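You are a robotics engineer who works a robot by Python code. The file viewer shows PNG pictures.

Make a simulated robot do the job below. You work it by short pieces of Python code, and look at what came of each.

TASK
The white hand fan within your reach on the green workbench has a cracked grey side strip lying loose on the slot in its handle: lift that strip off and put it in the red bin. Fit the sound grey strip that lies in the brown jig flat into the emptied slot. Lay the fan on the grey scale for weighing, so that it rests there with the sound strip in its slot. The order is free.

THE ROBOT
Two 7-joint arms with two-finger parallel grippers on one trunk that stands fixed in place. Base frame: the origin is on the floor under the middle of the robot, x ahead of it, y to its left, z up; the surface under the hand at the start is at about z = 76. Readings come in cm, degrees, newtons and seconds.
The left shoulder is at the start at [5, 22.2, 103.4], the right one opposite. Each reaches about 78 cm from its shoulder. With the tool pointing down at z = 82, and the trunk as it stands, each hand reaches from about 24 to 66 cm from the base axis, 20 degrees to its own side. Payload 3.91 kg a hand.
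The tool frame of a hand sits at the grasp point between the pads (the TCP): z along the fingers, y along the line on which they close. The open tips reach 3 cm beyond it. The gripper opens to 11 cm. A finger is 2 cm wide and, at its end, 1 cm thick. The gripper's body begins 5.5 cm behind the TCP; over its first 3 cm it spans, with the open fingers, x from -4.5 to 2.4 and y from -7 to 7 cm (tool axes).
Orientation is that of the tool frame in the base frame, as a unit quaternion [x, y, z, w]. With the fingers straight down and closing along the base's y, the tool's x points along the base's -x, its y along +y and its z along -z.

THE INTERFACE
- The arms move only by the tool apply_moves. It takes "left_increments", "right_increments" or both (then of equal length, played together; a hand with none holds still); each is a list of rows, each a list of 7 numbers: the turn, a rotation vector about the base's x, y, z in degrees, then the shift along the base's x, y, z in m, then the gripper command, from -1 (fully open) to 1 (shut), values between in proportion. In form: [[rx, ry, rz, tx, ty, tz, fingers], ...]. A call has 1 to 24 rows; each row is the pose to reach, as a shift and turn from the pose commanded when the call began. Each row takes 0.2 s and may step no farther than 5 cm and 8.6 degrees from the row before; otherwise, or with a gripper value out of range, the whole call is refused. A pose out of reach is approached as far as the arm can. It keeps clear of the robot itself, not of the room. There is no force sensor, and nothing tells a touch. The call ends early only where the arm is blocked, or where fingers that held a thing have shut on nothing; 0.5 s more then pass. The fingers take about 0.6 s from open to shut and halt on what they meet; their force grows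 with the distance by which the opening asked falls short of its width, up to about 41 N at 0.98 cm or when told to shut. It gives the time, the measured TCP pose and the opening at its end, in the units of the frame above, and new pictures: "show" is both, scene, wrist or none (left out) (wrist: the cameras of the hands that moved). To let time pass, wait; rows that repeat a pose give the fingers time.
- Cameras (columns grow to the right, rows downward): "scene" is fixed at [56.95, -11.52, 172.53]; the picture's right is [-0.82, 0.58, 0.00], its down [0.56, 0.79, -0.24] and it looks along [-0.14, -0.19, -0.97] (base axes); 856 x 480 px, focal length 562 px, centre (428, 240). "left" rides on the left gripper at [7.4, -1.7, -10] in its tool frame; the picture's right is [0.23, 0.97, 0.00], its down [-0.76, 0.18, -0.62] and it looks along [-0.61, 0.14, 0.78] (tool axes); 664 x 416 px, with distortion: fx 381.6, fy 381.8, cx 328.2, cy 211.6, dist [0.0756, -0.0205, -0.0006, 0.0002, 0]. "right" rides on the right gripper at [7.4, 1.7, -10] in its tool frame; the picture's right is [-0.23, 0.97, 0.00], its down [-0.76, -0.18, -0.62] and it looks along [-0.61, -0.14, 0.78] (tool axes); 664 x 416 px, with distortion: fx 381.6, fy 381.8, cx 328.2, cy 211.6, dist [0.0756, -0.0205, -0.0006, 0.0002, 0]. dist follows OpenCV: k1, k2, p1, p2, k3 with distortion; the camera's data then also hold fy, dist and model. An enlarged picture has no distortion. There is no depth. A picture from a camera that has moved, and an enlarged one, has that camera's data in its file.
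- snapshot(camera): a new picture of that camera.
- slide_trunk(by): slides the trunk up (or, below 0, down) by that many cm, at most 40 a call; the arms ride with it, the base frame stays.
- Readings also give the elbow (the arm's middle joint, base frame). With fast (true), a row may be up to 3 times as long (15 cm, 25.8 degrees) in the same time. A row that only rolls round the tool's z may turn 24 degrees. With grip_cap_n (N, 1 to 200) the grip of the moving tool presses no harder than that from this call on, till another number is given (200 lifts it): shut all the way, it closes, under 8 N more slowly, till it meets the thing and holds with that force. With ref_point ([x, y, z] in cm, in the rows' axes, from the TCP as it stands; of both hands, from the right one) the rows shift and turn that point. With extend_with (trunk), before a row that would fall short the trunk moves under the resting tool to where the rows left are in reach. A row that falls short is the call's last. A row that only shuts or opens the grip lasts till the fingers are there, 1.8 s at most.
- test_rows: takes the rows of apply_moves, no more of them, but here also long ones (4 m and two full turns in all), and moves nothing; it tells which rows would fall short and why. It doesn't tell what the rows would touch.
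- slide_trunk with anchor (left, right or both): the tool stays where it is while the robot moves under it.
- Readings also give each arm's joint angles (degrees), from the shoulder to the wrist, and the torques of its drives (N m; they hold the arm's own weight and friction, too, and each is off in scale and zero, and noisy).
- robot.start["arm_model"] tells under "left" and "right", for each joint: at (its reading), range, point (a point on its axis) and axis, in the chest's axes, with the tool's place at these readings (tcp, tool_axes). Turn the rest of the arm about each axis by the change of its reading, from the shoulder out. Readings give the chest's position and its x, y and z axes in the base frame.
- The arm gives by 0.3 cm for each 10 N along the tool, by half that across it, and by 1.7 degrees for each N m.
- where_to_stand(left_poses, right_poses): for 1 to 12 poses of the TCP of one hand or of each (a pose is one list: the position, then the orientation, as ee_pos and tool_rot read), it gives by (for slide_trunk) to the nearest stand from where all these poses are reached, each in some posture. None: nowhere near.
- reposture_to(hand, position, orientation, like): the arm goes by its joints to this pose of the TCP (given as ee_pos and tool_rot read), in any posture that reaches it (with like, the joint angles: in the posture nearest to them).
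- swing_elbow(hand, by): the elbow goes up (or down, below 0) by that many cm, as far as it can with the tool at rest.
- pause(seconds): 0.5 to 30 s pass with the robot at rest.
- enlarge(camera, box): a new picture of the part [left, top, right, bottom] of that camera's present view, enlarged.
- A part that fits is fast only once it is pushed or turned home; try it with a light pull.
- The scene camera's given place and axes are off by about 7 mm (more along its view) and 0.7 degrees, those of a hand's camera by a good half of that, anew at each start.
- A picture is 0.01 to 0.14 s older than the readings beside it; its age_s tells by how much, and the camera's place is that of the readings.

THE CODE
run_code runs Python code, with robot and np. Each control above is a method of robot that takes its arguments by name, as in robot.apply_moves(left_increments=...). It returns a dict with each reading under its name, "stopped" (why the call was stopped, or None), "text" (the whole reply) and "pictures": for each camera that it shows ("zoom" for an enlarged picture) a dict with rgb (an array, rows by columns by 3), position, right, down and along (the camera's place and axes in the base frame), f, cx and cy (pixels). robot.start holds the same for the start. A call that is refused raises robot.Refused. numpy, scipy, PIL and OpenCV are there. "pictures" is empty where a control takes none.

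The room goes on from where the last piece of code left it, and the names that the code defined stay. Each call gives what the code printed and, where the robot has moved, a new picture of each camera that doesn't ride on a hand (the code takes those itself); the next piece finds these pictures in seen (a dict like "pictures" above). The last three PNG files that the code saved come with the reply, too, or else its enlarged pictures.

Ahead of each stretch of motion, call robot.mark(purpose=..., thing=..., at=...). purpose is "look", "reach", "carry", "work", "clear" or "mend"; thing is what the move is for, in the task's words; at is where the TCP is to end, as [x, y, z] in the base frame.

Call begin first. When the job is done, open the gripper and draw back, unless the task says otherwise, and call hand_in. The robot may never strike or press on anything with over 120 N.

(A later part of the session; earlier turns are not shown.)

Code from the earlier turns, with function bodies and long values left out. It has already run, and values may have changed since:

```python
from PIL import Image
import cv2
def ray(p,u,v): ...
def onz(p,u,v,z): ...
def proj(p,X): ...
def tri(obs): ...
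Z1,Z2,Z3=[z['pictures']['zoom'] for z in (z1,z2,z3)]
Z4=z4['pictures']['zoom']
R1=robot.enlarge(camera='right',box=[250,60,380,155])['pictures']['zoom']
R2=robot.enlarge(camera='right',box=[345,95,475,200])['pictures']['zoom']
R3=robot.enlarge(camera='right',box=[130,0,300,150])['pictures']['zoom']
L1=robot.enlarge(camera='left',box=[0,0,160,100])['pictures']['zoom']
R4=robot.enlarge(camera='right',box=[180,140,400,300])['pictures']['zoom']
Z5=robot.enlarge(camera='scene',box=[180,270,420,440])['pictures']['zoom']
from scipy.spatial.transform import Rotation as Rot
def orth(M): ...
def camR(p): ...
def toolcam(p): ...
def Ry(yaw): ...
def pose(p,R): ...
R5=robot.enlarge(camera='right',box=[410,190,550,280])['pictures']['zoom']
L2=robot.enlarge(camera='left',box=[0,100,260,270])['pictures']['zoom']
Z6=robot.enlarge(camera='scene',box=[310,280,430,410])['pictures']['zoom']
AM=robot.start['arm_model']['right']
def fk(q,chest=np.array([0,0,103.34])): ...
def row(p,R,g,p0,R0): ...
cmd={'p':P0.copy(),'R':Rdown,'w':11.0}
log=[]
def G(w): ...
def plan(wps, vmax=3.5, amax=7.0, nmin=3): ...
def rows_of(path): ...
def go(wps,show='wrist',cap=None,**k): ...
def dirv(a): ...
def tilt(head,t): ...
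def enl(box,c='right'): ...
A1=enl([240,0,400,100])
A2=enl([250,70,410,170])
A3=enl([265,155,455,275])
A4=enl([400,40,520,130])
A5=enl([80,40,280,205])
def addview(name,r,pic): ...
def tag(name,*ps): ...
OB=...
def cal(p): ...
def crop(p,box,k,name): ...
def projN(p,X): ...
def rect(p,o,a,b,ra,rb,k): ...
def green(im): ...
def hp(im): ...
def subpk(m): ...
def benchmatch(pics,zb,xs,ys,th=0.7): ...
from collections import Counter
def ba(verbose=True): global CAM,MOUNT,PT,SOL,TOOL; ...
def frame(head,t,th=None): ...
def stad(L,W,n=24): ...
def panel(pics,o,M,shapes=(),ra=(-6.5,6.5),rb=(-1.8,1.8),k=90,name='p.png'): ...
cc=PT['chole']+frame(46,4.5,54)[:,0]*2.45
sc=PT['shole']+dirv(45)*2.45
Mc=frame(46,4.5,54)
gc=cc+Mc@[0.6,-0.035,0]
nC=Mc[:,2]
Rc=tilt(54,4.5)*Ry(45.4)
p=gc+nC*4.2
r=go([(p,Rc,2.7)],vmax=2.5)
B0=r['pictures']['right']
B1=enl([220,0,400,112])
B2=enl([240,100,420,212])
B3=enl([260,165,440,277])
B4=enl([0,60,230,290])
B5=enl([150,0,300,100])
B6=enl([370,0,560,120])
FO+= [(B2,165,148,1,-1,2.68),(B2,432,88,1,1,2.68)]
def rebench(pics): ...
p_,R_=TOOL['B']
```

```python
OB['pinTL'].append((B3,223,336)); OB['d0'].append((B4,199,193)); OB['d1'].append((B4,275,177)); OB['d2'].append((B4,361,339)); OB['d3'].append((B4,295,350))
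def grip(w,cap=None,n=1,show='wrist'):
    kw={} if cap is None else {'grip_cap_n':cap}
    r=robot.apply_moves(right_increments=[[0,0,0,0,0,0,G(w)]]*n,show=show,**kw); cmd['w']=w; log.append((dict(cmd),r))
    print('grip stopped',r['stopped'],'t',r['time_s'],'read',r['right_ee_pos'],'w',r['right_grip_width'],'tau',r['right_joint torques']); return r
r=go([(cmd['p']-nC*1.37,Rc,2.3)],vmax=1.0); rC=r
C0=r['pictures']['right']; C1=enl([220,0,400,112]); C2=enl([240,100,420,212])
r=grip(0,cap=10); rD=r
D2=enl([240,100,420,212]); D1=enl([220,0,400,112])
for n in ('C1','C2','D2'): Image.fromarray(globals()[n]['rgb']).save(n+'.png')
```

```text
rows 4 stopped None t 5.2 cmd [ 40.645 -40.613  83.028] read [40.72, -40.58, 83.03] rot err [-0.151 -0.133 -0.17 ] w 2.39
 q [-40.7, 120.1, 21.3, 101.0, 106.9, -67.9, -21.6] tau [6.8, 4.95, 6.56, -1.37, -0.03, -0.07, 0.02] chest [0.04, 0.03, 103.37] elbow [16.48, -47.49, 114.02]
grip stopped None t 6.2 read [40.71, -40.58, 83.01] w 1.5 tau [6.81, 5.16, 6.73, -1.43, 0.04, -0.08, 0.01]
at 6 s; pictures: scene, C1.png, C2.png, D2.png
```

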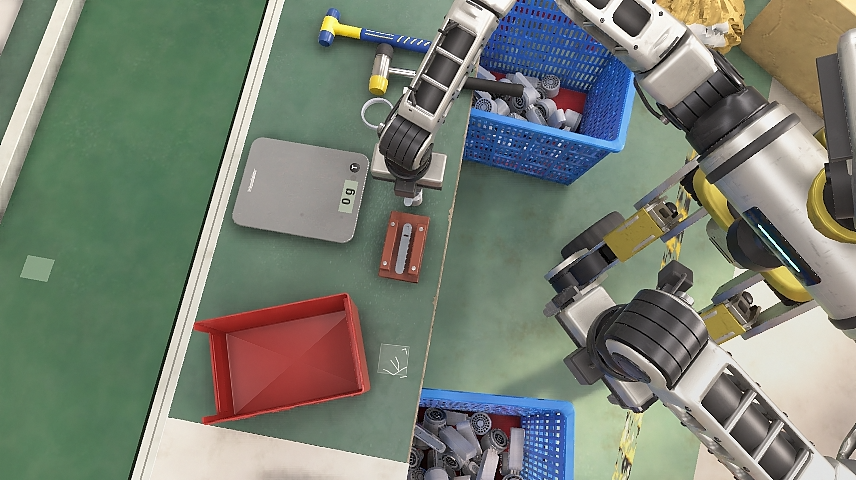

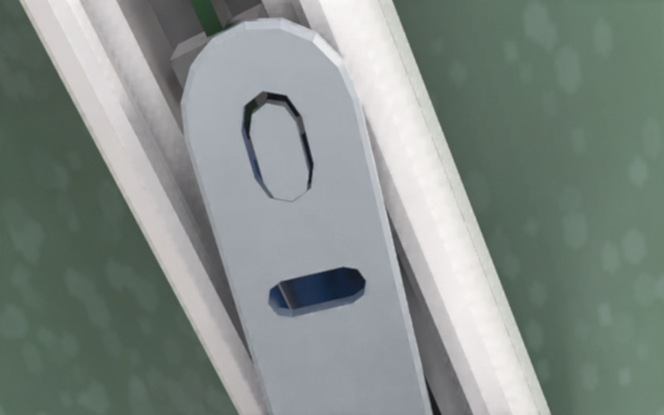

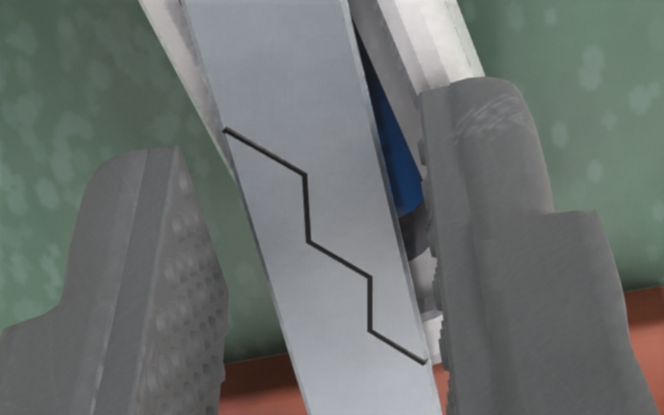

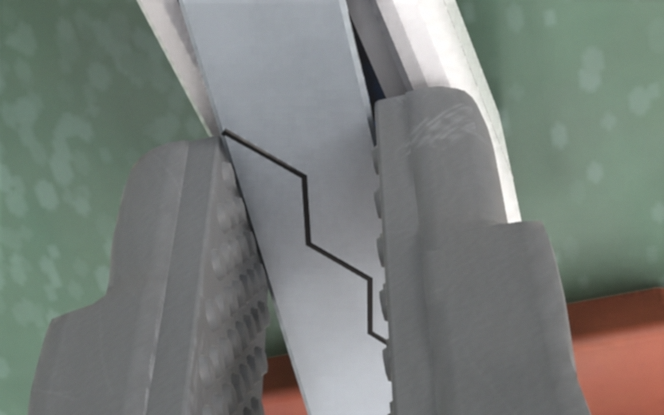

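```python
addview('C',rC,C0); tag('C',C0,C1,C2)
for k,uv in {'c0':(225,130),'c1':(305,174),'c2':(308.5,240),'c3':(370,277),'c4':(370.5,329.5),'c5':(425,363)}.items(): OB[k].append((C2,*uv))
OB['chole'].append((C1,317,292))
ba(('c','s'))
rim1=tri([(cal(Z6),344,49),(cal(L2),39,211)]); rim2=tri([(cal(Z6),405,414),(cal(L2),408,377)]); print(rim1,rim2)
zr=88.5
far1=onz(cal(Z5),131,150,zr); far2=onz(cal(Z5),157,436,zr); print(far1,far2)
bn=(rim1[0]+rim2[0])/2; ax=(far1+far2)/2-bn; bh=np.degrees(np.arctan2(ax[1],ax[0])); print(bn,bh)
def lean(head,t): return tilt(head,-t)*Ry(head)
print(lean(bh,27).apply([0,0,1]))
def binp(s,h): q=bn+dirv(bh)*s; q[2]=h; return q
wps=[(cmd['p']+nC*4,Rc,0),([48,-33.5,95.5],lean(20,6),0),([60,-26,97.5],lean(-12,21),0),(binp(6.5,94.5),lean(bh,27),0),(binp(7.2,85.8),lean(bh,27),0)]
path=plan(wps)
for p,R,w in path:
    e=[p+R.apply(v) for v in ([5.3,0,3],[-3.8,0,3],[7.4,1.7,-10],[2.4,0,-5.5])]
    print(p,[(round((x-bn)@dirv(bh),1),round((x-bn)@dirv(bh+90),1),round(x[2],1)) for x in e])
print(robot.test_rows(right_increments=rows_of(path))['text'])
```

```text
C read [40.72, -40.58, 83.03] fk [ 40.71  -40.573  83.08 ] cam [ 40.667 -40.562  83.054]
cost 31.03164019250311 max res 1.8040886179006317
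scene [-0.131 -0.022 -0.052 -0.548  0.047  0.559] left [ 0.119 -0.207 -0.31  -0.098  0.014  0.421]
mount [ 0.044  0.099 -0.262 -0.034 -0.009  0.167] sd [0.041 0.028 0.075 0.069 0.076 0.111] fing [0.005 0.062 0.001]
0 [ 0.01   0.043  0.008  0.031 -0.007  0.019] [ 30.076 -39.444 107.245]
A [ 0.064  0.008  0.023 -0.03  -0.027  0.007] [ 41.011 -39.716  90.066]
B [-0.037 -0.008 -0.015  0.009  0.016 -0.04 ] [ 40.686 -40.496  84.392]
C [-0.035 -0.034 -0.007 -0.002  0.     0.003] [ 40.674 -40.608  83.046]
bench z 75.92549801744399
bad []
shole [ 46.094 -34.498  77.462] [0.058 0.043 0.106]
chole [ 38.403 -42.93   80.527] [0.047 0.031 0.104]
c0 [ 40.253 -42.09   80.399] [0.049 0.031 0.101]
c1 [ 40.296 -41.122  80.249] [0.049 0.032 0.1  ]
c2 [ 40.95  -40.677  80.212] [0.049 0.032 0.099]
c3 [ 40.979 -39.873  80.183] [0.049 0.033 0.099]
c4 [ 41.578 -39.472  80.113] [0.05  0.033 0.099]
c5 [ 41.614 -38.7    80.094] [0.049 0.034 0.098]
switch [ 36.538 -45.723  79.939] [0.05  0.039 0.11 ]
card3 [ 31.907 -56.589  76.262] [0.063 0.079 0.161]
card4 [ 29.913 -59.094  76.196] [0.064 0.085 0.158]
sq1 [ 63.119 -18.039  75.908] [0.105 0.091 0.151]
sq2 [ 59.508 -14.906  76.021] [0.1   0.092 0.154]
sq3 [ 60.009 -21.597  75.917] [0.095 0.078 0.116]
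(array([ 59.651, -29.5  ,  88.455]), [np.float64(0.02739003413471916), np.float64(0.027390034134713116)]) (array([ 65.488, -16.037,  88.439]), [np.float64(0.018768253777304338), np.float64(0.01876825377729692)])
[ 80.716 -38.665  88.5  ] [ 86.62  -25.289  88.5  ]
[ 62.569 -22.768  88.447] -23.579347377442083
[ 0.416 -0.182 -0.891]
[ 40.667 -40.582  84.347] [(np.float64(-14.9), np.float64(-30.2), np.float64(81.8)), (np.float64(-11.6), np.float64(-21.8), np.float64(81.1)), (np.float64(-17.0), np.float64(-30.6), np.float64(94.9)), (np.float64(-13.7), np.float64(-26.9), np.float64(90.0))]
[ 40.805 -40.392  86.738] [(np.float64(-14.8), np.float64(-30.0), np.float64(84.2)), (np.float64(-11.6), np.float64(-21.6), np.float64(83.5)), (np.float64(-17.0), np.float64(-30.4), np.float64(97.3)), (np.float64(-13.7), np.float64(-26.7), np.float64(92.4))]
[ 41.437 -39.684  89.192] [(np.float64(-14.9), np.float64(-28.8), np.float64(86.4)), (np.float64(-10.9), np.float64(-20.7), np.float64(86.0)), (np.float64(-17.3), np.float64(-29.4), np.float64(99.5)), (np.float64(-13.6), np.float64(-25.9), np.float64(94.8))]
[ 42.887 -38.193  91.526] [(np.float64(-14.6), np.float64(-26.5), np.float64(88.5)), (np.float64(-9.8), np.float64(-18.8), np.float64(88.5)), (np.float64(-17.3), np.float64(-27.3), np.float64(101.5)), (np.float64(-13.2), np.float64(-24.0), np.float64(97.0))]
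[ 44.81  -36.314  93.531] [(np.float64(-14.0), np.float64(-23.7), np.float64(90.3)), (np.float64(-8.4), np.float64(-16.4), np.float64(90.7)), (np.float64(-17.0), np.float64(-24.6), np.float64(103.2)), (np.float64(-12.5), np.float64(-21.6), np.float64(98.9))]
[ 46.859 -34.447  94.985] [(np.float64(-13.2), np.float64(-20.7), np.float64(91.6)), (np.float64(-7.0), np.float64(-14.1), np.float64(92.3)), (np.float64(-16.6), np.float64(-21.8), np.float64(104.3)), (np.float64(-11.7), np.float64(-19.0), np.float64(100.3))]
[ 48.726 -32.916  95.737] [(np.float64(-12.3), np.float64(-18.1), np.float64(92.1)), (np.float64(-5.5), np.float64(-12.1), np.float64(93.2)), (np.float64(-16.2), np.float64(-19.2), np.float64(104.7)), (np.float64(-10.9), np.float64(-16.8), np.float64(100.9))]
[ 50.589 -31.345  96.281] [(np.float64(-11.4), np.float64(-15.5), np.float64(92.4)), (np.float64(-4.1), np.float64(-10.2), np.float64(94.0)), (np.float64(-15.9), np.float64(-16.4), np.float64(104.9)), (np.float64(-10.3), np.float64(-14.5), np.float64(101.3))]
[ 52.54  -29.732  96.744] [(np.float64(-10.3), np.float64(-12.7), np.float64(92.7)), (np.float64(-2.6), np.float64(-8.2), np.float64(94.6)), (np.float64(-15.4), np.float64(-13.5), np.float64(104.9)), (np.float64(-9.5), np.float64(-12.1), np.float64(101.6))]
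[ 54.597 -28.229  97.111] [(np.float64(-9.0), np.float64(-10.1), np.float64(92.9)), (np.float64(-1.1), np.float64(-6.4), np.float64(95.2)), (np.float64(-14.7), np.float64(-10.6), np.float64(104.8)), (np.float64(-8.5), np.float64(-9.7), np.float64(101.8))]
[ 56.776 -26.991  97.365] [(np.float64(-7.5), np.float64(-7.6), np.float64(92.9)), (np.float64(0.7), np.float64(-4.7), np.float64(95.6)), (np.float64(-13.7), np.float64(-7.8), np.float64(104.7)), (np.float64(-7.4), np.float64(-7.4), np.float64(101.9))]
[ 59.095 -26.169  97.49 ] [(np.float64(-5.7), np.float64(-5.5), np.float64(92.9)), (np.float64(2.6), np.float64(-3.4), np.float64(96.0)), (np.float64(-12.3), np.float64(-5.3), np.float64(104.3)), (np.float64(-5.9), np.float64(-5.5), np.float64(101.8))]
[ 61.894 -25.795  97.314] [(np.float64(-3.1), np.float64(-3.7), np.float64(92.5)), (np.float64(5.2), np.float64(-2.3), np.float64(96.0)), (np.float64(-10.2), np.float64(-3.0), np.float64(103.8)), (np.float64(-3.7), np.float64(-3.7), np.float64(101.5))]
[ 65.525 -25.526  96.397] [(np.float64(0.2), np.float64(-1.7), np.float64(91.5)), (np.float64(8.5), np.float64(-0.9), np.float64(95.2)), (np.float64(-7.2), np.float64(-0.6), np.float64(102.5)), (np.float64(-0.6), np.float64(-1.7), np.float64(100.4))]
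[ 68.189 -25.38   95.017] [(np.float64(2.8), np.float64(-0.2), np.float64(90.0)), (np.float64(10.9), np.float64(-0.0), np.float64(94.0)), (np.float64(-4.9), np.float64(1.3), np.float64(100.7)), (np.float64(1.6), np.float64(-0.2), np.float64(98.9))]
[ 68.775 -25.377  93.205] [(np.float64(3.4), np.float64(0.1), np.float64(88.1)), (np.float64(11.5), np.float64(0.1), np.float64(92.3)), (np.float64(-4.4), np.float64(1.8), np.float64(98.8)), (np.float64(2.1), np.float64(0.1), np.float64(97.0))]
[ 69.045 -25.441  90.299] [(np.float64(3.6), np.float64(0.1), np.float64(85.2)), (np.float64(11.8), np.float64(0.1), np.float64(89.4)), (np.float64(-4.1), np.float64(1.8), np.float64(95.8)), (np.float64(2.4), np.float64(0.1), np.float64(94.1))]
[ 69.154 -25.56   87.386] [(np.float64(3.8), np.float64(0.1), np.float64(82.3)), (np.float64(11.9), np.float64(0.1), np.float64(86.4)), (np.float64(-4.0), np.float64(1.8), np.float64(92.9)), (np.float64(2.5), np.float64(0.1), np.float64(91.2))]
[ 69.168 -25.649  85.8  ] [(np.float64(3.8), np.float64(-0.0), np.float64(80.7)), (np.float64(11.9), np.float64(-0.0), np.float64(84.9)), (np.float64(-3.9), np.float64(1.7), np.float64(91.4)), (np.float64(2.6), np.float64(0.0), np.float64(89.6))]
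right hand would fall short: row 14, 15, 16, 17, 18, 19 (row 14: joint 1, 2 at its end (1 is at the shoulder); short by 3.8 cm and 4.0 degrees; another posture of the arm reaches the last pose; with extend_with the robot looks for a place from which the rows are in reach)
at 6 s; pictures: scene
```

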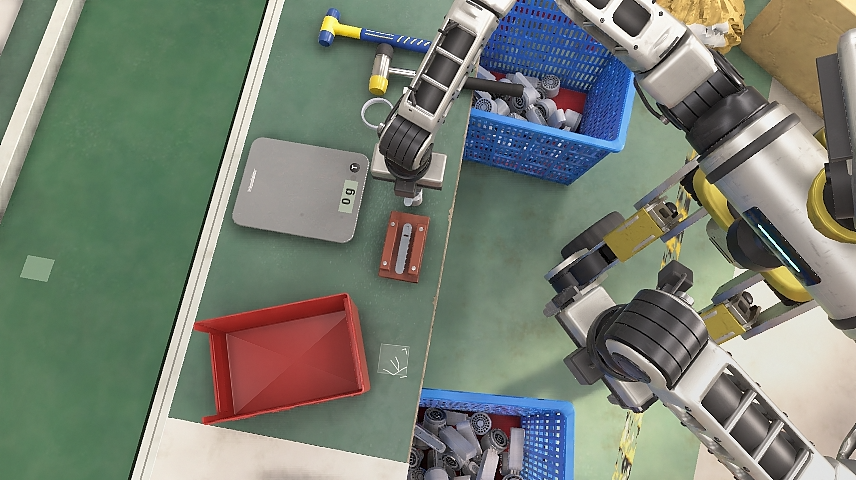

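```python
from scipy.optimize import minimize
RG=np.array(AM['range'])
def margin(p,R,q0=(-60,140,20,55,100,-60,20),cz=103.37):
    def eq(x):
        pp,RR,_=fk(x[:7],np.array([0,0,cz])); return np.r_[pp-p,(Rot.from_matrix(RR)*R.inv()).as_rotvec(degrees=True)/3]
    s=minimize(lambda x:-x[7],np.r_[q0,0.],jac=lambda x:np.r_[np.zeros(7),-1.],constraints=[{'type':'eq','fun':eq},{'type':'ineq','fun':lambda x:np.r_[x[:7]-RG[:,0]-x[7],RG[:,1]-x[:7]-x[7]]}],method='SLSQP',options={'maxiter':150,'ftol':1e-4})
    return round(s.x[7],1),np.round(s.x[:7]),round(np.abs(eq(s.x)).max(),2)
def binp(s,t,h): q=bn+dirv(bh)*s+dirv(bh+90)*t; q[2]=h; return q
def sth(x): return tuple(round(float(v),1) for v in ((x-bn)@dirv(bh),(x-bn)@dirv(bh+90),x[2]))
for cz in (103.37,95):
  for hd in (-10,10,25):
    for th in (42,48,54):
        p=binp(5,-2,88.5);R=lean(hd,th)
        print(cz,hd,th,margin(p,R,cz=cz),[sth(p+R.apply(v)) for v in ([5.3,0,3],[-3.8,0,3],[7.4,1.7,-10],[2.4,0,-5.5])])
```

```text
103.37 -10 42 (np.float64(-1.2), array([-67., 148.,  48.,  75.,  77., -42.,  65.]), np.float64(0.0)) [(3.1, -2.5, 82.7), (9.7, -0.9, 88.8), (-7.2, -3.2, 91.0), (-0.3, -3.3, 91.0)]
103.37 -10 48 (np.float64(-0.3), array([-66., 147.,  45.,  80.,  64., -39.,  78.]), np.float64(0.0)) [(3.7, -2.3, 82.6), (9.6, -0.9, 89.3), (-7.4, -3.3, 89.7), (-0.5, -3.3, 90.4)]
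103.37 -10 54 (np.float64(0.0), array([-66., 147.,  43.,  83.,  50., -39.,  92.]), np.float64(0.0)) [(4.3, -2.2, 82.4), (9.5, -0.9, 89.8), (-7.5, -3.3, 88.4), (-0.7, -3.4, 89.8)]
103.37 10 42 (np.float64(1.5), array([-65., 146.,  42.,  74., 102., -27.,  28.]), np.float64(0.0)) [(3.4, -3.1, 82.7), (9.0, 0.7, 88.8), (-6.1, -7.3, 91.0), (0.4, -5.0, 91.0)]
103.37 10 48 (np.float64(2.7), array([-63., 144.,  39.,  78.,  87., -20.,  43.]), np.float64(0.0)) [(3.9, -2.7, 82.6), (9.0, 0.6, 89.3), (-6.3, -7.4, 89.7), (0.3, -5.1, 90.4)]
103.37 10 54 (np.float64(3.4), array([-63., 144.,  36.,  82.,  59., -15.,  71.]), np.float64(0.0)) [(4.4, -2.4, 82.4), (8.9, 0.6, 89.8), (-6.3, -7.5, 88.4), (0.1, -5.2, 89.8)]
103.37 25 42 (np.float64(1.4), array([-65., 146.,  38.,  68., 139., -26., -18.]), np.float64(0.0)) [(3.7, -3.4, 82.7), (8.2, 1.6, 88.8), (-4.3, -10.0, 91.0), (1.4, -6.1, 91.0)]
103.37 25 48 (np.float64(2.7), array([-63., 144.,  35.,  72., 147., -17., -26.]), np.float64(0.0)) [(4.1, -3.0, 82.6), (8.2, 1.6, 89.3), (-4.5, -10.2, 89.7), (1.2, -6.3, 90.4)]
103.37 25 54 (np.float64(3.4), array([-63., 144.,  31.,  75.,  -6.,   9., 129.]), np.float64(0.0)) [(4.5, -2.5, 82.4), (8.1, 1.5, 89.8), (-4.5, -10.2, 88.4), (1.1, -6.4, 89.8)]
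95 -10 42 (np.float64(1.7), array([-64., 145.,  60.,  73.,  81., -54.,  54.]), np.float64(0.0)) [(3.1, -2.5, 82.7), (9.7, -0.9, 88.8), (-7.2, -3.2, 91.0), (-0.3, -3.3, 91.0)]
95 -10 48 (np.float64(3.2), array([-63., 144.,  57.,  78.,  72., -50.,  63.]), np.float64(0.0)) [(3.7, -2.3, 82.6), (9.6, -0.9, 89.3), (-7.4, -3.3, 89.7), (-0.5, -3.3, 90.4)]
95 -10 54 (np.float64(4.2), array([-62., 143.,  54.,  83.,  62., -47.,  73.]), np.float64(0.0)) [(4.3, -2.2, 82.4), (9.5, -0.9, 89.8), (-7.5, -3.3, 88.4), (-0.7, -3.4, 89.8)]
95 10 42 (np.float64(4.7), array([-61., 142.,  54.,  72., 102., -42.,  22.]), np.float64(0.0)) [(3.4, -3.1, 82.7), (9.0, 0.7, 88.8), (-6.1, -7.3, 91.0), (0.4, -5.0, 91.0)]
95 10 48 (np.float64(6.7), array([-59., 140.,  50.,  77.,  95., -34.,  30.]), np.float64(0.0)) [(3.9, -2.7, 82.6), (9.0, 0.6, 89.3), (-6.3, -7.4, 89.7), (0.3, -5.1, 90.4)]
95 10 54 (np.float64(8.1), array([-58., 139.,  47.,  81.,  84., -26.,  41.]), np.float64(0.0)) [(4.4, -2.4, 82.4), (8.9, 0.6, 89.8), (-6.3, -7.5, 88.4), (0.1, -5.2, 89.8)]
95 25 42 (np.float64(4.8), array([-61., 142.,  51.,  66., 126., -40., -11.]), np.float64(0.0)) [(3.7, -3.4, 82.7), (8.2, 1.6, 88.8), (-4.3, -10.0, 91.0), (1.4, -6.1, 91.0)]
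95 25 48 (np.float64(6.8), array([-59., 140.,  47.,  71., 128., -31., -12.]), np.float64(0.0)) [(4.1, -3.0, 82.6), (8.2, 1.6, 89.3), (-4.5, -10.2, 89.7), (1.2, -6.3, 90.4)]
95 25 54 (np.float64(8.4), array([-58., 139.,  43.,  75., 132., -21., -14.]), np.float64(0.0)) [(4.5, -2.5, 82.4), (8.1, 1.5, 89.8), (-4.5, -10.2, 88.4), (1.1, -6.4, 89.8)]
at 6 s; pictures: none, as the robot has not moved
```

```python
for hd,th,s,t,H in [(0,40,5.5,-2,99),(10,40,5.5,-2,99),(5,43,5.5,-2,99),(10,43,6,-2,101),(10,37,6,-2,101),(5,45,6,-2,100)]:
    p=binp(s,t,H);R=lean(hd,th)
    wps=[(cmd['p']+nC*4,Rc,0),([48,-35.5,95.5],lean(30,10),0),(p,R,0)]
    p2=binp(s,t,88.3)
    print(hd,th,s,t,H,margin(p,R),[sth(p2+R.apply(v)) for v in ([5.3,0,3],[-3.8,0,3],[7.4,1.7,-10],[2.4,0,-5.5])])
    print('   ',robot.test_rows(right_increments=rows_of(plan(wps)))['text'])
Z7=enl([500,150,856,440],'scene')
```

```text
0 40 5.5 -2 99 (np.float64(2.5), array([-64., 145.,  62.,  68.,  93., -53.,  34.]), np.float64(0.0)) [(3.5, -2.9, 82.6), (9.9, -0.1, 88.4), (-6.3, -5.3, 91.2), (0.6, -4.1, 91.0)]
    every row is in reach
10 40 5.5 -2 99 (np.float64(3.5), array([-62., 143.,  59.,  66., 104., -49.,  18.]), np.float64(0.0)) [(3.7, -3.2, 82.6), (9.5, 0.7, 88.4), (-5.5, -7.3, 91.2), (1.0, -5.0, 91.0)]
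    every row is in reach
5 43 5.5 -2 99 (np.float64(4.3), array([-62., 143.,  59.,  70.,  96., -46.,  30.]), np.float64(0.0)) [(3.9, -2.9, 82.5), (9.7, 0.3, 88.7), (-6.1, -6.4, 90.6), (0.7, -4.6, 90.7)]
    every row is in reach
10 43 6 -2 101 (np.float64(4.2), array([-62., 143.,  61.,  66., 103., -48.,  18.]), np.float64(0.0)) [(4.5, -3.0, 82.5), (10.0, 0.7, 88.7), (-5.1, -7.3, 90.6), (1.4, -5.0, 90.7)]
    every row is in reach
10 37 6 -2 101 (np.float64(1.2), array([-65., 146.,  67.,  59., 104., -57.,  13.]), np.float64(0.0)) [(4.0, -3.3, 82.7), (10.0, 0.7, 88.2), (-4.9, -7.2, 91.8), (1.6, -4.9, 91.2)]
    every row is in reach
5 45 6 -2 100 (np.float64(4.5), array([-61., 142.,  59.,  70.,  95., -45.,  30.]), np.float64(0.0)) [(4.6, -2.8, 82.4), (10.2, 0.3, 88.9), (-5.6, -6.4, 90.1), (1.1, -4.7, 90.5)]
    every row is in reach
at 6 s; pictures: scene, 064_zoom.png
```

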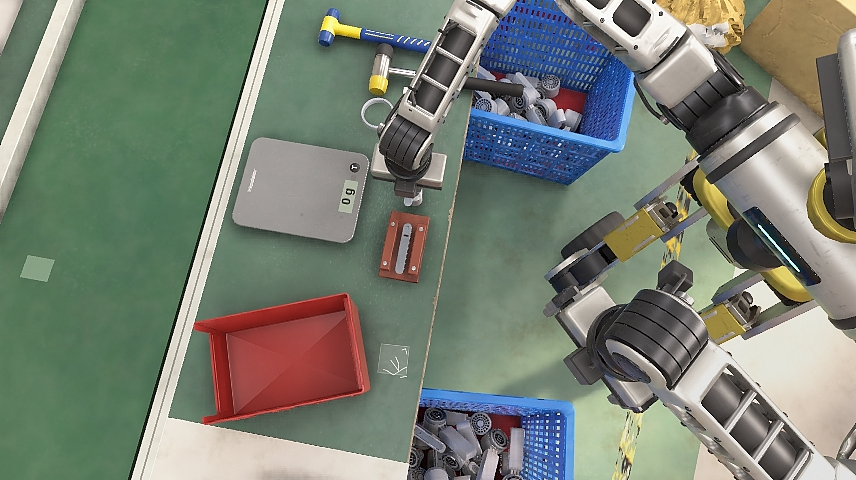

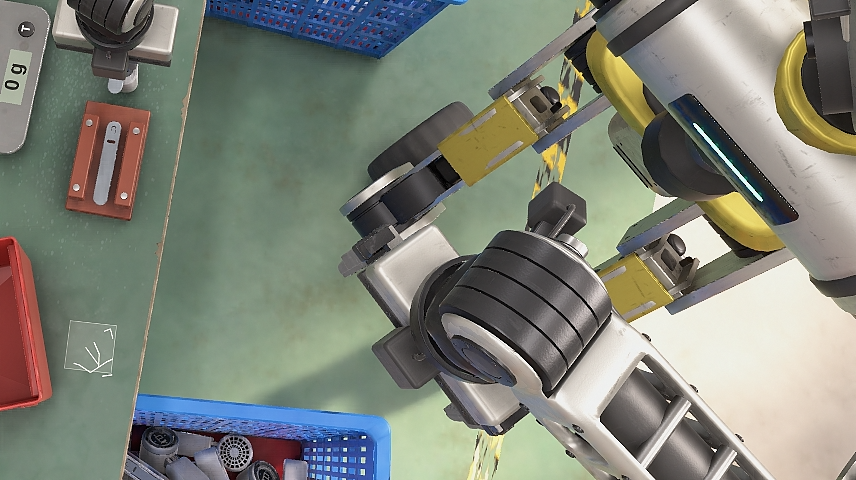

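```python
pB=binp(5.8,-1.5,99); RB=lean(5,42)
wps=[(cmd['p']+nC*4,Rc,0),([48,-35.5,95.5],lean(30,10),0),(pB,RB,0)]
path=plan(wps)
for p,R,w in path: print([sth(p+R.apply(v)) for v in ([5.3,0,3],[-3.8,0,3])])
t=robot.test_rows(right_increments=rows_of(path))['text']; print(t)
if 'every row' in t:
    robot.mark(purpose='carry',thing='cracked grey side strip',at=[float(x) for x in binp(5.8,-1.5,88.2)])
    r=go(wps); rE=r; E0=r['pictures']['right']; Image.fromarray(E0['rgb']).save('E0.png')
    Z8=enl([380,135,450,215],'scene'); tag('S',Z8); Image.fromarray(Z8['rgb']).save('Z8.png')
```

```text
[(-14.9, -30.2, 81.7), (-11.6, -21.8, 81.0)]
[(-14.8, -30.0, 84.1), (-11.6, -21.6, 83.4)]
[(-14.7, -28.9, 86.4), (-10.9, -20.6, 86.3)]
[(-13.8, -26.8, 88.6), (-9.5, -18.8, 89.0)]
[(-12.6, -24.1, 90.4), (-7.7, -16.5, 91.4)]
[(-11.2, -21.5, 91.6), (-5.9, -14.3, 93.1)]
[(-9.7, -19.1, 92.0), (-4.1, -12.3, 94.2)]
[(-7.9, -16.6, 92.5), (-2.1, -10.3, 95.3)]
[(-6.0, -14.1, 92.8), (-0.0, -8.2, 96.4)]
[(-3.9, -11.4, 93.1), (2.2, -6.2, 97.3)]
[(-1.6, -8.7, 93.2), (4.5, -4.0, 98.1)]
[(0.9, -5.9, 93.3), (7.0, -1.9, 98.7)]
[(3.0, -3.6, 93.3), (9.0, -0.1, 99.1)]
[(4.1, -2.4, 93.2), (10.0, 0.8, 99.3)]
every row is in reach
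rows 14 stopped None t 9.5 cmd [ 67.285 -26.463  99.   ] read [67.28, -26.53, 98.96] rot err [-0.155  0.223 -0.142] w 1.49
 q [-58.1, 146.9, 49.9, 67.7, 105.1, -43.4, 26.5] tau [10.97, 1.92, 6.42, -2.94, -0.05, 0.47, -0.08] chest [0.04, 0.03, 103.34] elbow [27.55, -37.21, 115.87]
at 9 s; pictures: scene, E0.png, Z8.png
```

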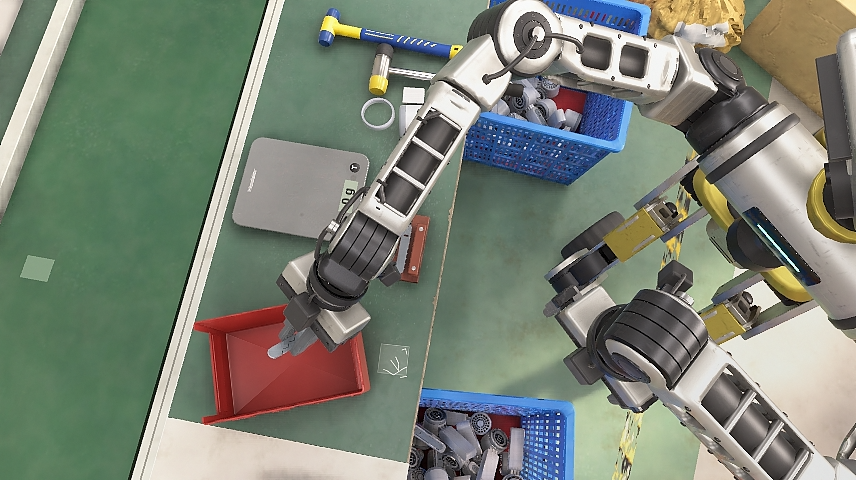

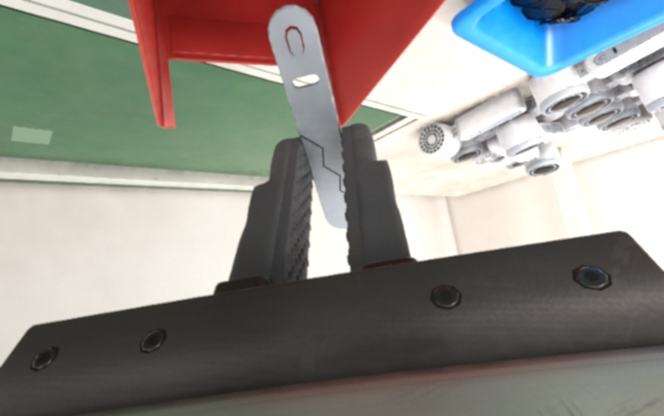

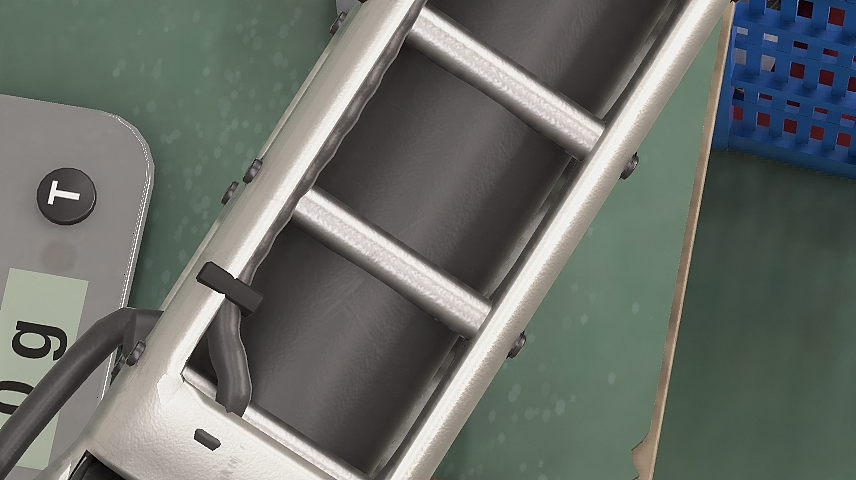

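```python
z0=rE['chest position'][2]
r=robot.slide_trunk(by=-11); print(r['text'])
cmd['p']=cmd['p']+[0,0,-11]
if not r['stopped'] and abs(r['right_ee_pos'][2]-88)<0.5:
    robot.mark(purpose='clear',thing='cracked grey side strip',at=[float(x) for x in cmd['p']])
    r=grip(4.5); Image.fromarray(r['pictures']['right']['rgb']).save('E1.png')
    Image.fromarray(enl([180,260,420,440],'scene')['rgb']).save('E2.png')
```

```text
time_s: 11.4
left_ee_pos: [40.15, -4.19, 97.01]
left_tool_rot: [0.0, 1.0, 0.001, 0.001]
left_grip_width: 11.01
left_joint angles: [113.8, 1.9, -75.1, 71.6, -70.9, 111.2, -103.5]
left_joint torques: [16.6, 2.13, 5.45, -1.19, -0.22, -0.11, 0.05]
left_elbow: [32.19, 21.26, 104.8]
right_ee_pos: [67.29, -26.64, 88.04]
right_tool_rot: [-0.041, 0.933, 0.014, 0.357]
right_grip_width: 1.49
right_joint angles: [-58.4, 146.7, 50.5, 67.6, 104.5, -43.6, 26.5]
right_joint torques: [10.58, 1.48, 6.25, -2.52, -0.12, 0.48, 0.08]
right_elbow: [27.87, -37.26, 104.9]
trunk travel left (down, up): [-16.6, 31.7]
chest position: [-0.08, -0.01, 92.34]
chest axes: [[1.0, 0.0, 0.0001], [0.0, 1.0, 0.0], [-0.0001, 0.0, 1.0]]
grip stopped None t 11.9 read [67.26, -26.49, 87.99] w 4.49 tau [10.78, 1.46, 6.68, -2.74, -0.06, 0.41, 0.03]
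at 12 s; pictures: scene, E1.png, E2.png
```

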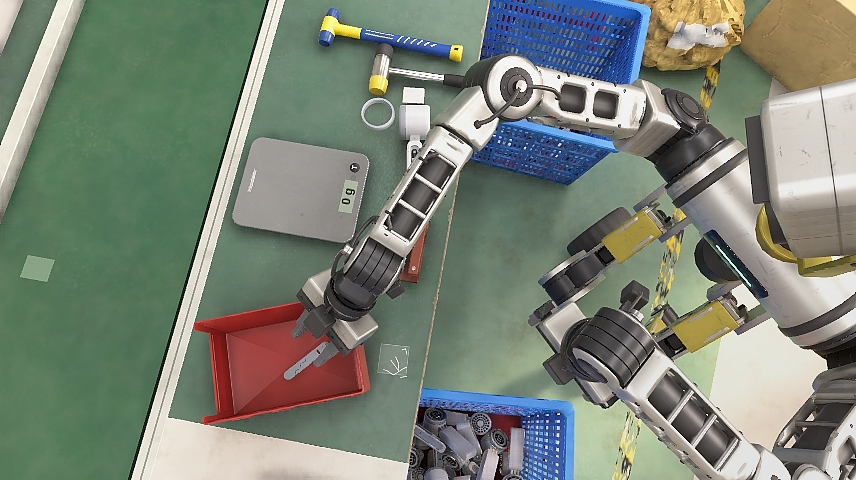

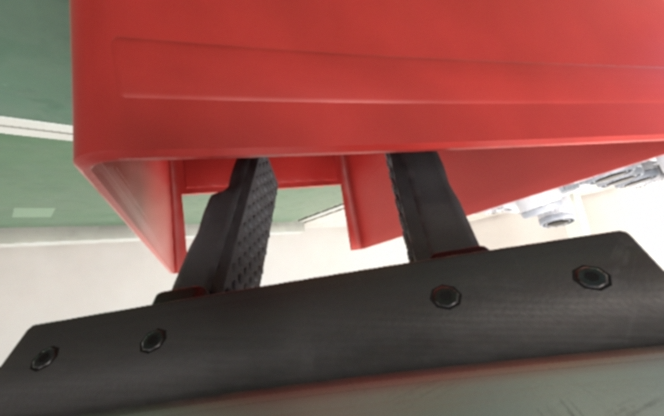

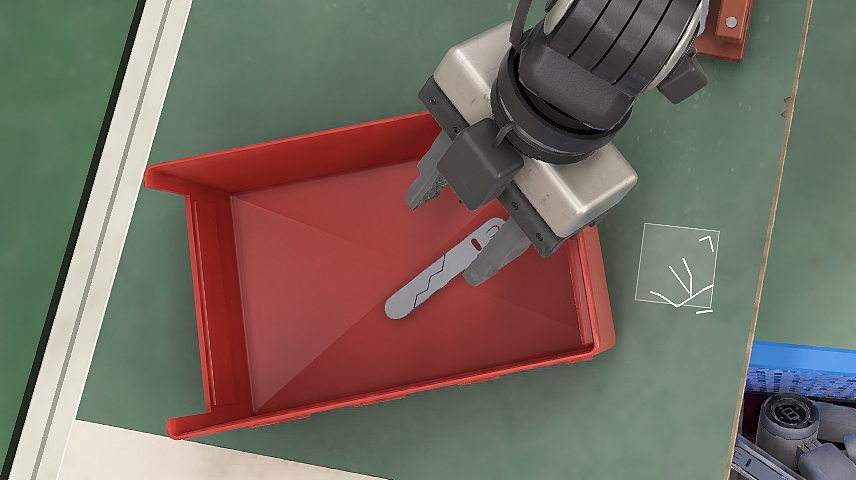

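```python
sc=PT['shole']+dirv(45)*2.3; RS=Ry(-45); print(sc)
wps=[([65.3,-26.8,94],lean(3,38),4.5),([56.5,-29.7,95.5],lean(-15,18),8),([48.6,-32.6,90],lean(-41,2),10.3),(sc+[0,0,5.5],RS,10.3)]
path=plan(wps)
for p,R,w in path: print(p,[sth(p+R.apply(v)) for v in ([1,w/2+1,3],[1,-w/2-1,3],[-4.5,0,-5.5],[-2.4,7,-5.5])])
t=robot.test_rows(right_increments=rows_of(path))['text']; print(t)
print(robot.test_rows(right_increments=rows_of(path[1::2]+[(sc+[0,0,2.7],RS,10),(sc+[0,0,9],RS,10),([39,-42.6,87],tilt(54,4.5)*Ry(-36),10),([38.7,-43,82.6],tilt(54,4.5)*Ry(-36),10)]))['text'])
```

```text
[ 47.721 -32.872  77.462]
[ 67.02  -26.48   89.444] [(5.1, 1.8, 86.5), (8.2, -3.9, 86.5), (5.3, -1.7, 96.5), (0.6, 3.7, 95.2)]
[ 66.343 -26.591  92.141] [(4.5, 1.4, 89.2), (7.5, -4.3, 89.2), (4.9, -2.0, 99.2), (0.3, 3.4, 97.9)]
[ 65.259 -26.808  94.022] [(3.6, 0.8, 91.0), (6.5, -5.1, 91.0), (4.2, -2.5, 101.1), (-0.4, 3.0, 99.8)]
[ 63.73  -27.212  94.594] [(2.2, 0.1, 91.6), (5.0, -6.6, 91.5), (3.5, -3.4, 101.7), (-0.8, 2.4, 100.6)]
[ 61.752 -27.852  95.029] [(0.5, -0.9, 92.0), (3.1, -8.6, 91.9), (2.5, -4.7, 102.0), (-1.5, 1.4, 101.1)]
[ 59.592 -28.603  95.324] [(-1.2, -2.2, 92.2), (1.0, -10.7, 92.1), (1.3, -6.2, 102.2), (-2.3, 0.1, 101.4)]
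[ 57.521 -29.34   95.477] [(-2.8, -3.3, 92.3), (-1.0, -12.7, 92.3), (0.3, -7.7, 102.2), (-3.0, -1.1, 101.5)]
[ 55.732 -29.971  95.445] [(-4.1, -4.3, 92.3), (-2.9, -14.4, 92.3), (-0.7, -9.1, 102.0), (-3.4, -2.3, 101.4)]
[ 53.9   -30.639  94.944] [(-5.2, -5.3, 91.9), (-4.9, -16.0, 91.7), (-1.7, -10.7, 101.3), (-3.9, -3.7, 100.9)]
[ 52.085 -31.316  94.008] [(-6.3, -6.4, 91.0), (-7.0, -17.5, 90.8), (-2.8, -12.3, 100.2), (-4.4, -5.2, 100.0)]
[ 50.463 -31.925  92.74 ] [(-7.2, -7.4, 89.7), (-8.9, -18.8, 89.6), (-3.7, -13.9, 98.8), (-4.7, -6.6, 98.6)]
[ 49.207 -32.389  91.243] [(-7.7, -8.1, 88.2), (-10.5, -19.8, 88.1), (-4.5, -15.2, 97.1), (-4.8, -7.9, 97.0)]
[ 48.476 -32.639  89.584] [(-7.9, -8.6, 86.6), (-11.7, -20.3, 86.6), (-4.9, -16.0, 95.2), (-4.7, -8.7, 95.2)]
[ 47.989 -32.79   86.996] [(-8.2, -8.9, 84.0), (-12.3, -20.5, 84.0), (-5.2, -16.5, 92.6), (-4.9, -9.2, 92.5)]
[ 47.754 -32.862  84.354] [(-8.3, -9.1, 81.3), (-12.6, -20.6, 81.3), (-5.4, -16.8, 89.9), (-4.8, -9.5, 89.9)]
[ 47.721 -32.872  82.962] [(-8.3, -9.1, 80.0), (-12.7, -20.6, 80.0), (-5.4, -16.8, 88.5), (-4.8, -9.6, 88.5)]
every row is in reach
every row is in reach
at 12 s; pictures: scene
```

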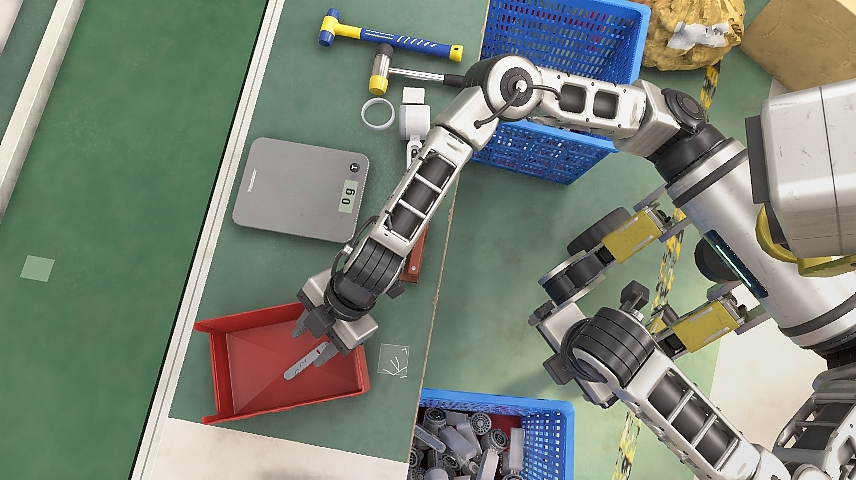

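```python
robot.mark(purpose='reach',thing='sound grey strip',at=[float(x) for x in sc+[0,0,2.8]])
r=go(wps); rG=r
G0=r['pictures']['right']; G1=enl([140,50,340,175]); G2=enl([310,20,510,145]); G3=enl([0,100,190,260]); G4=enl([170,130,370,255]); G5=enl([320,110,520,235])
addview('G',r,G0); tag('G',G0,G1,G2,G3,G4,G5)
for n in ('G0','G1','G2'): Image.fromarray(globals()[n]['rgb']).save(n+'.png')
```

```text
rows 16 stopped None t 15.7 cmd [ 47.721 -32.872  82.962] read [47.62, -32.99, 82.79] rot err [ 0.124 -0.3   -0.178] w 10.24
 q [-47.8, 130.4, 45.5, 88.0, 116.3, -81.7, 71.3] tau [8.35, 3.24, 7.21, -1.9, 0.04, 0.0, -0.01] chest [-0.08, -0.1, 92.38] elbow [21.07, -44.0, 105.02]
G read [47.62, -32.99, 82.79] fk [ 47.651 -32.96   82.904] cam [ 47.567 -32.991  82.874]
at 16 s; pictures: scene, G0.png, G1.png, G2.png
```

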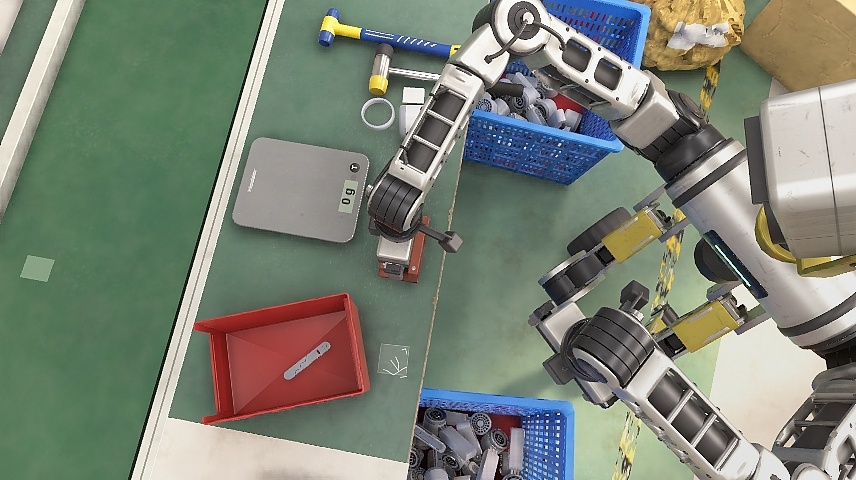

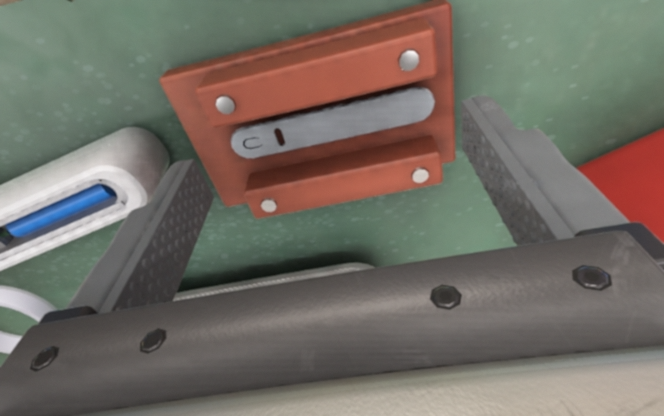

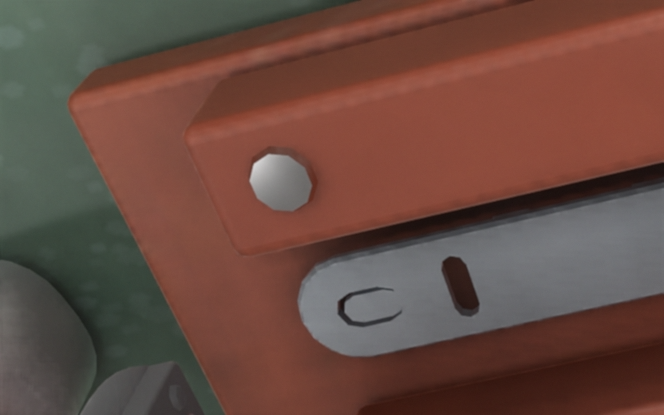

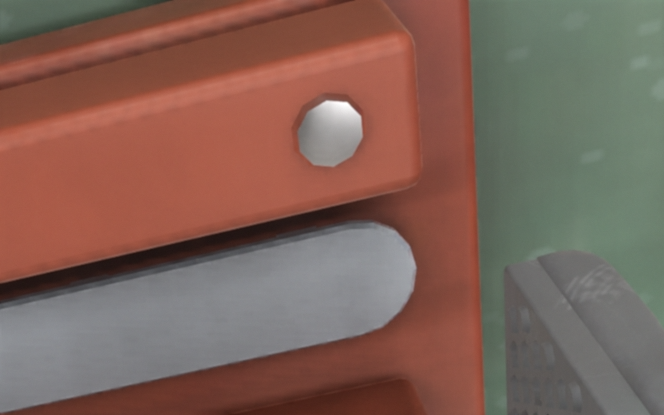

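```python
for n in ('G3','G4','G5'): Image.fromarray(globals()[n]['rgb']).save(n+'.png')
```

```text
at 16 s; pictures: G3.png, G4.png, G5.png
```

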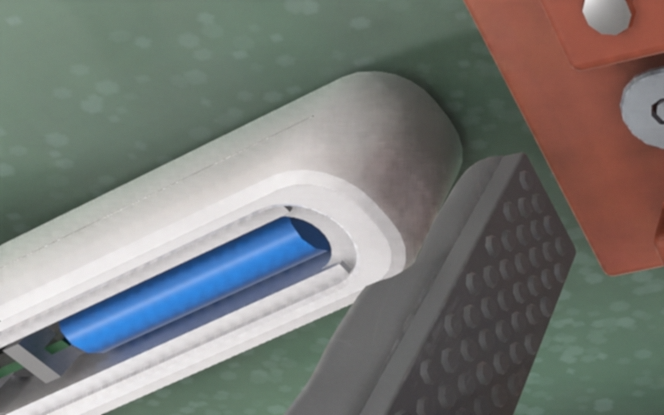

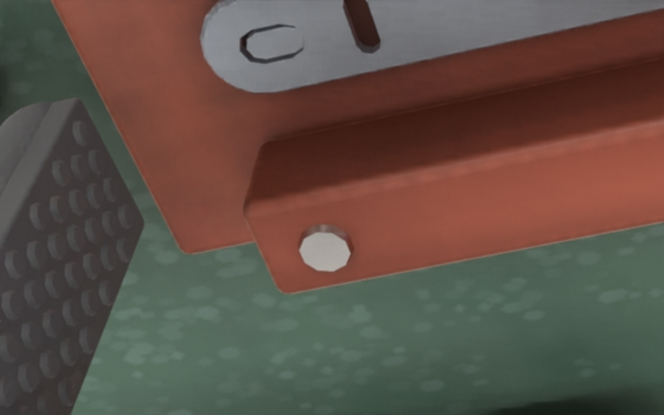

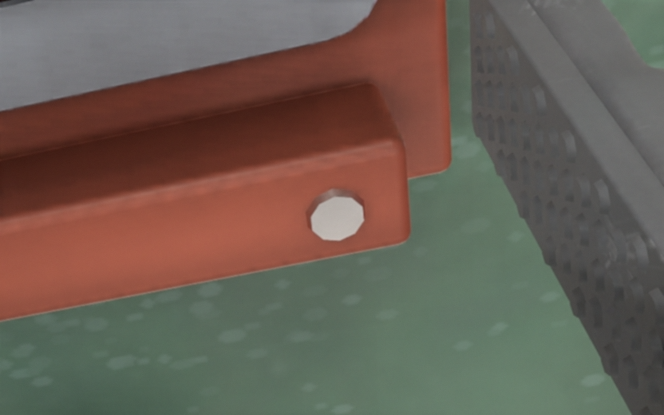

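```python
OB['pinTR'].append((G1,280.5,182.5)); OB['pinBR'].append((G2,330.5,133.5)); OB['pinTL'].append((G4,324.5,251.5)); OB['pinBL'].append((G5,337,218)); OB['shole'].append((G1,460.5,286.5))
FO+=[(G4,78,97,1,-1,10.27),(G4,145,226,-1,-1,10.27),(G2,503,267,1,1,10.27)]
ba(False)
def rebench(pics,zb):
    for k in [k for k in OB if k.startswith('b_')]: OB.pop(k)
    bm=benchmatch(pics,zb,np.arange(28,62,1.2),np.arange(-60,-16,1.2)); print(Counter(''.join(o[0]['view'] for o in v) for v in bm.values())); OB.update(bm)
allp=[G1,G2,G3,G4,G5,B1,B5,B6,B4,A1,A2,A3,A4,A5,R1,R2,R3,R4,R5,L1,Z4,Z2,Z1,Z6]
rebench(allp,75.93); ba(('ch','s','pin','d'))
sc=PT['shole']+dirv(45)*2.3; p_,R_=TOOL['G']; print(sc,R_.T@(sc-p_),(Rot.from_matrix(R_)*RS.inv()).as_rotvec(degrees=True))
panel([Z2,A3,G1,G2],sc,frame(45,0),[stad(9.14,1.54)],name='p2.png')
```

```text
cost 32.29376300953339 max res 1.8213078997123082
scene [-0.131 -0.031 -0.048 -0.542  0.046  0.555] left [ 0.13  -0.204 -0.31  -0.103  0.018  0.414]
mount [ 0.046  0.099 -0.259 -0.038 -0.015  0.171] sd [0.036 0.025 0.067 0.067 0.072 0.097] fing [0.007 0.059 0.001]
0 [ 0.01   0.044  0.013  0.031 -0.007  0.021] [ 30.076 -39.443 107.251]
A [ 0.065  0.011  0.032 -0.03  -0.029  0.008] [ 41.011 -39.713  90.075]
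B [-0.035 -0.005 -0.005  0.009  0.013 -0.041] [ 40.687 -40.492  84.401]
C [-0.032 -0.03  -0.    -0.001 -0.     0.004] [ 40.676 -40.604  83.053]
G [-0.004 -0.012 -0.032  0.004  0.001 -0.   ] [ 47.62  -32.99   82.816]
bench z 75.93687586079238
bad []
Counter({'0S': 71, 'LS': 10, 'A0S': 6, 'AS': 5, 'BS': 4, 'BA0S': 4, '0LS': 4, 'B0S': 3, 'A0': 2, 'G0S': 2, 'BAS': 1, 'G0LS': 1, 'GS': 1})
cost 32.39047497228858 max res 1.8274942963835155
scene [-0.111 -0.008 -0.088 -0.563  0.061  0.547] left [ 0.137 -0.2   -0.348 -0.132  0.012  0.41 ]
mount [ 0.044  0.099 -0.262 -0.041 -0.007  0.169] sd [0.036 0.023 0.067 0.06  0.068 0.097] fing [0.007 0.059 0.   ]
0 [ 0.012  0.045  0.016  0.028 -0.009  0.014] [ 30.078 -39.442 107.253]
A [ 0.065  0.011  0.033 -0.031 -0.034  0.008] [ 41.011 -39.713  90.075]
B [-0.035 -0.004 -0.006  0.012  0.01  -0.041] [ 40.687 -40.492  84.4  ]
C [-0.032 -0.03  -0.    -0.001 -0.     0.003] [ 40.676 -40.604  83.053]
G [-0.005 -0.013 -0.032  0.014  0.002  0.006] [ 47.619 -32.991  82.816]
bench z 75.94171558591698
bad []
pinTL [ 47.01  -37.112  79.033] [0.038 0.029 0.074]
pinTR [ 43.489 -33.592  79.032] [0.037 0.029 0.074]
pinBL [ 51.946 -32.173  79.031] [0.045 0.035 0.075]
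pinBR [ 48.424 -28.647  79.034] [0.043 0.035 0.075]
shole [ 46.094 -34.498  77.479] [0.038 0.03  0.078]
chole [ 38.402 -42.926  80.54 ] [0.035 0.027 0.082]
switch [ 36.536 -45.718  79.951] [0.039 0.036 0.091]
dot [ 35.06  -47.783  79.972] [0.04  0.039 0.091]
d0 [ 49.202 -49.164  77.768] [0.049 0.039 0.081]
d1 [ 47.509 -47.481  77.768] [0.046 0.036 0.081]
d2 [ 51.73  -43.248  77.771] [0.052 0.039 0.081]
d3 [ 53.441 -44.93   77.769] [0.054 0.039 0.081]
sq1 [ 63.111 -18.051  75.914] [0.081 0.069 0.135]
sq2 [ 59.502 -14.919  76.026] [0.079 0.069 0.138]
sq3 [ 60.    -21.602  75.939] [0.072 0.057 0.094]
[ 47.72  -32.872  77.479] [0.027 0.132 5.338] [ 0.075 -0.288 -0.173]
at 16 s; pictures: p2.png
```

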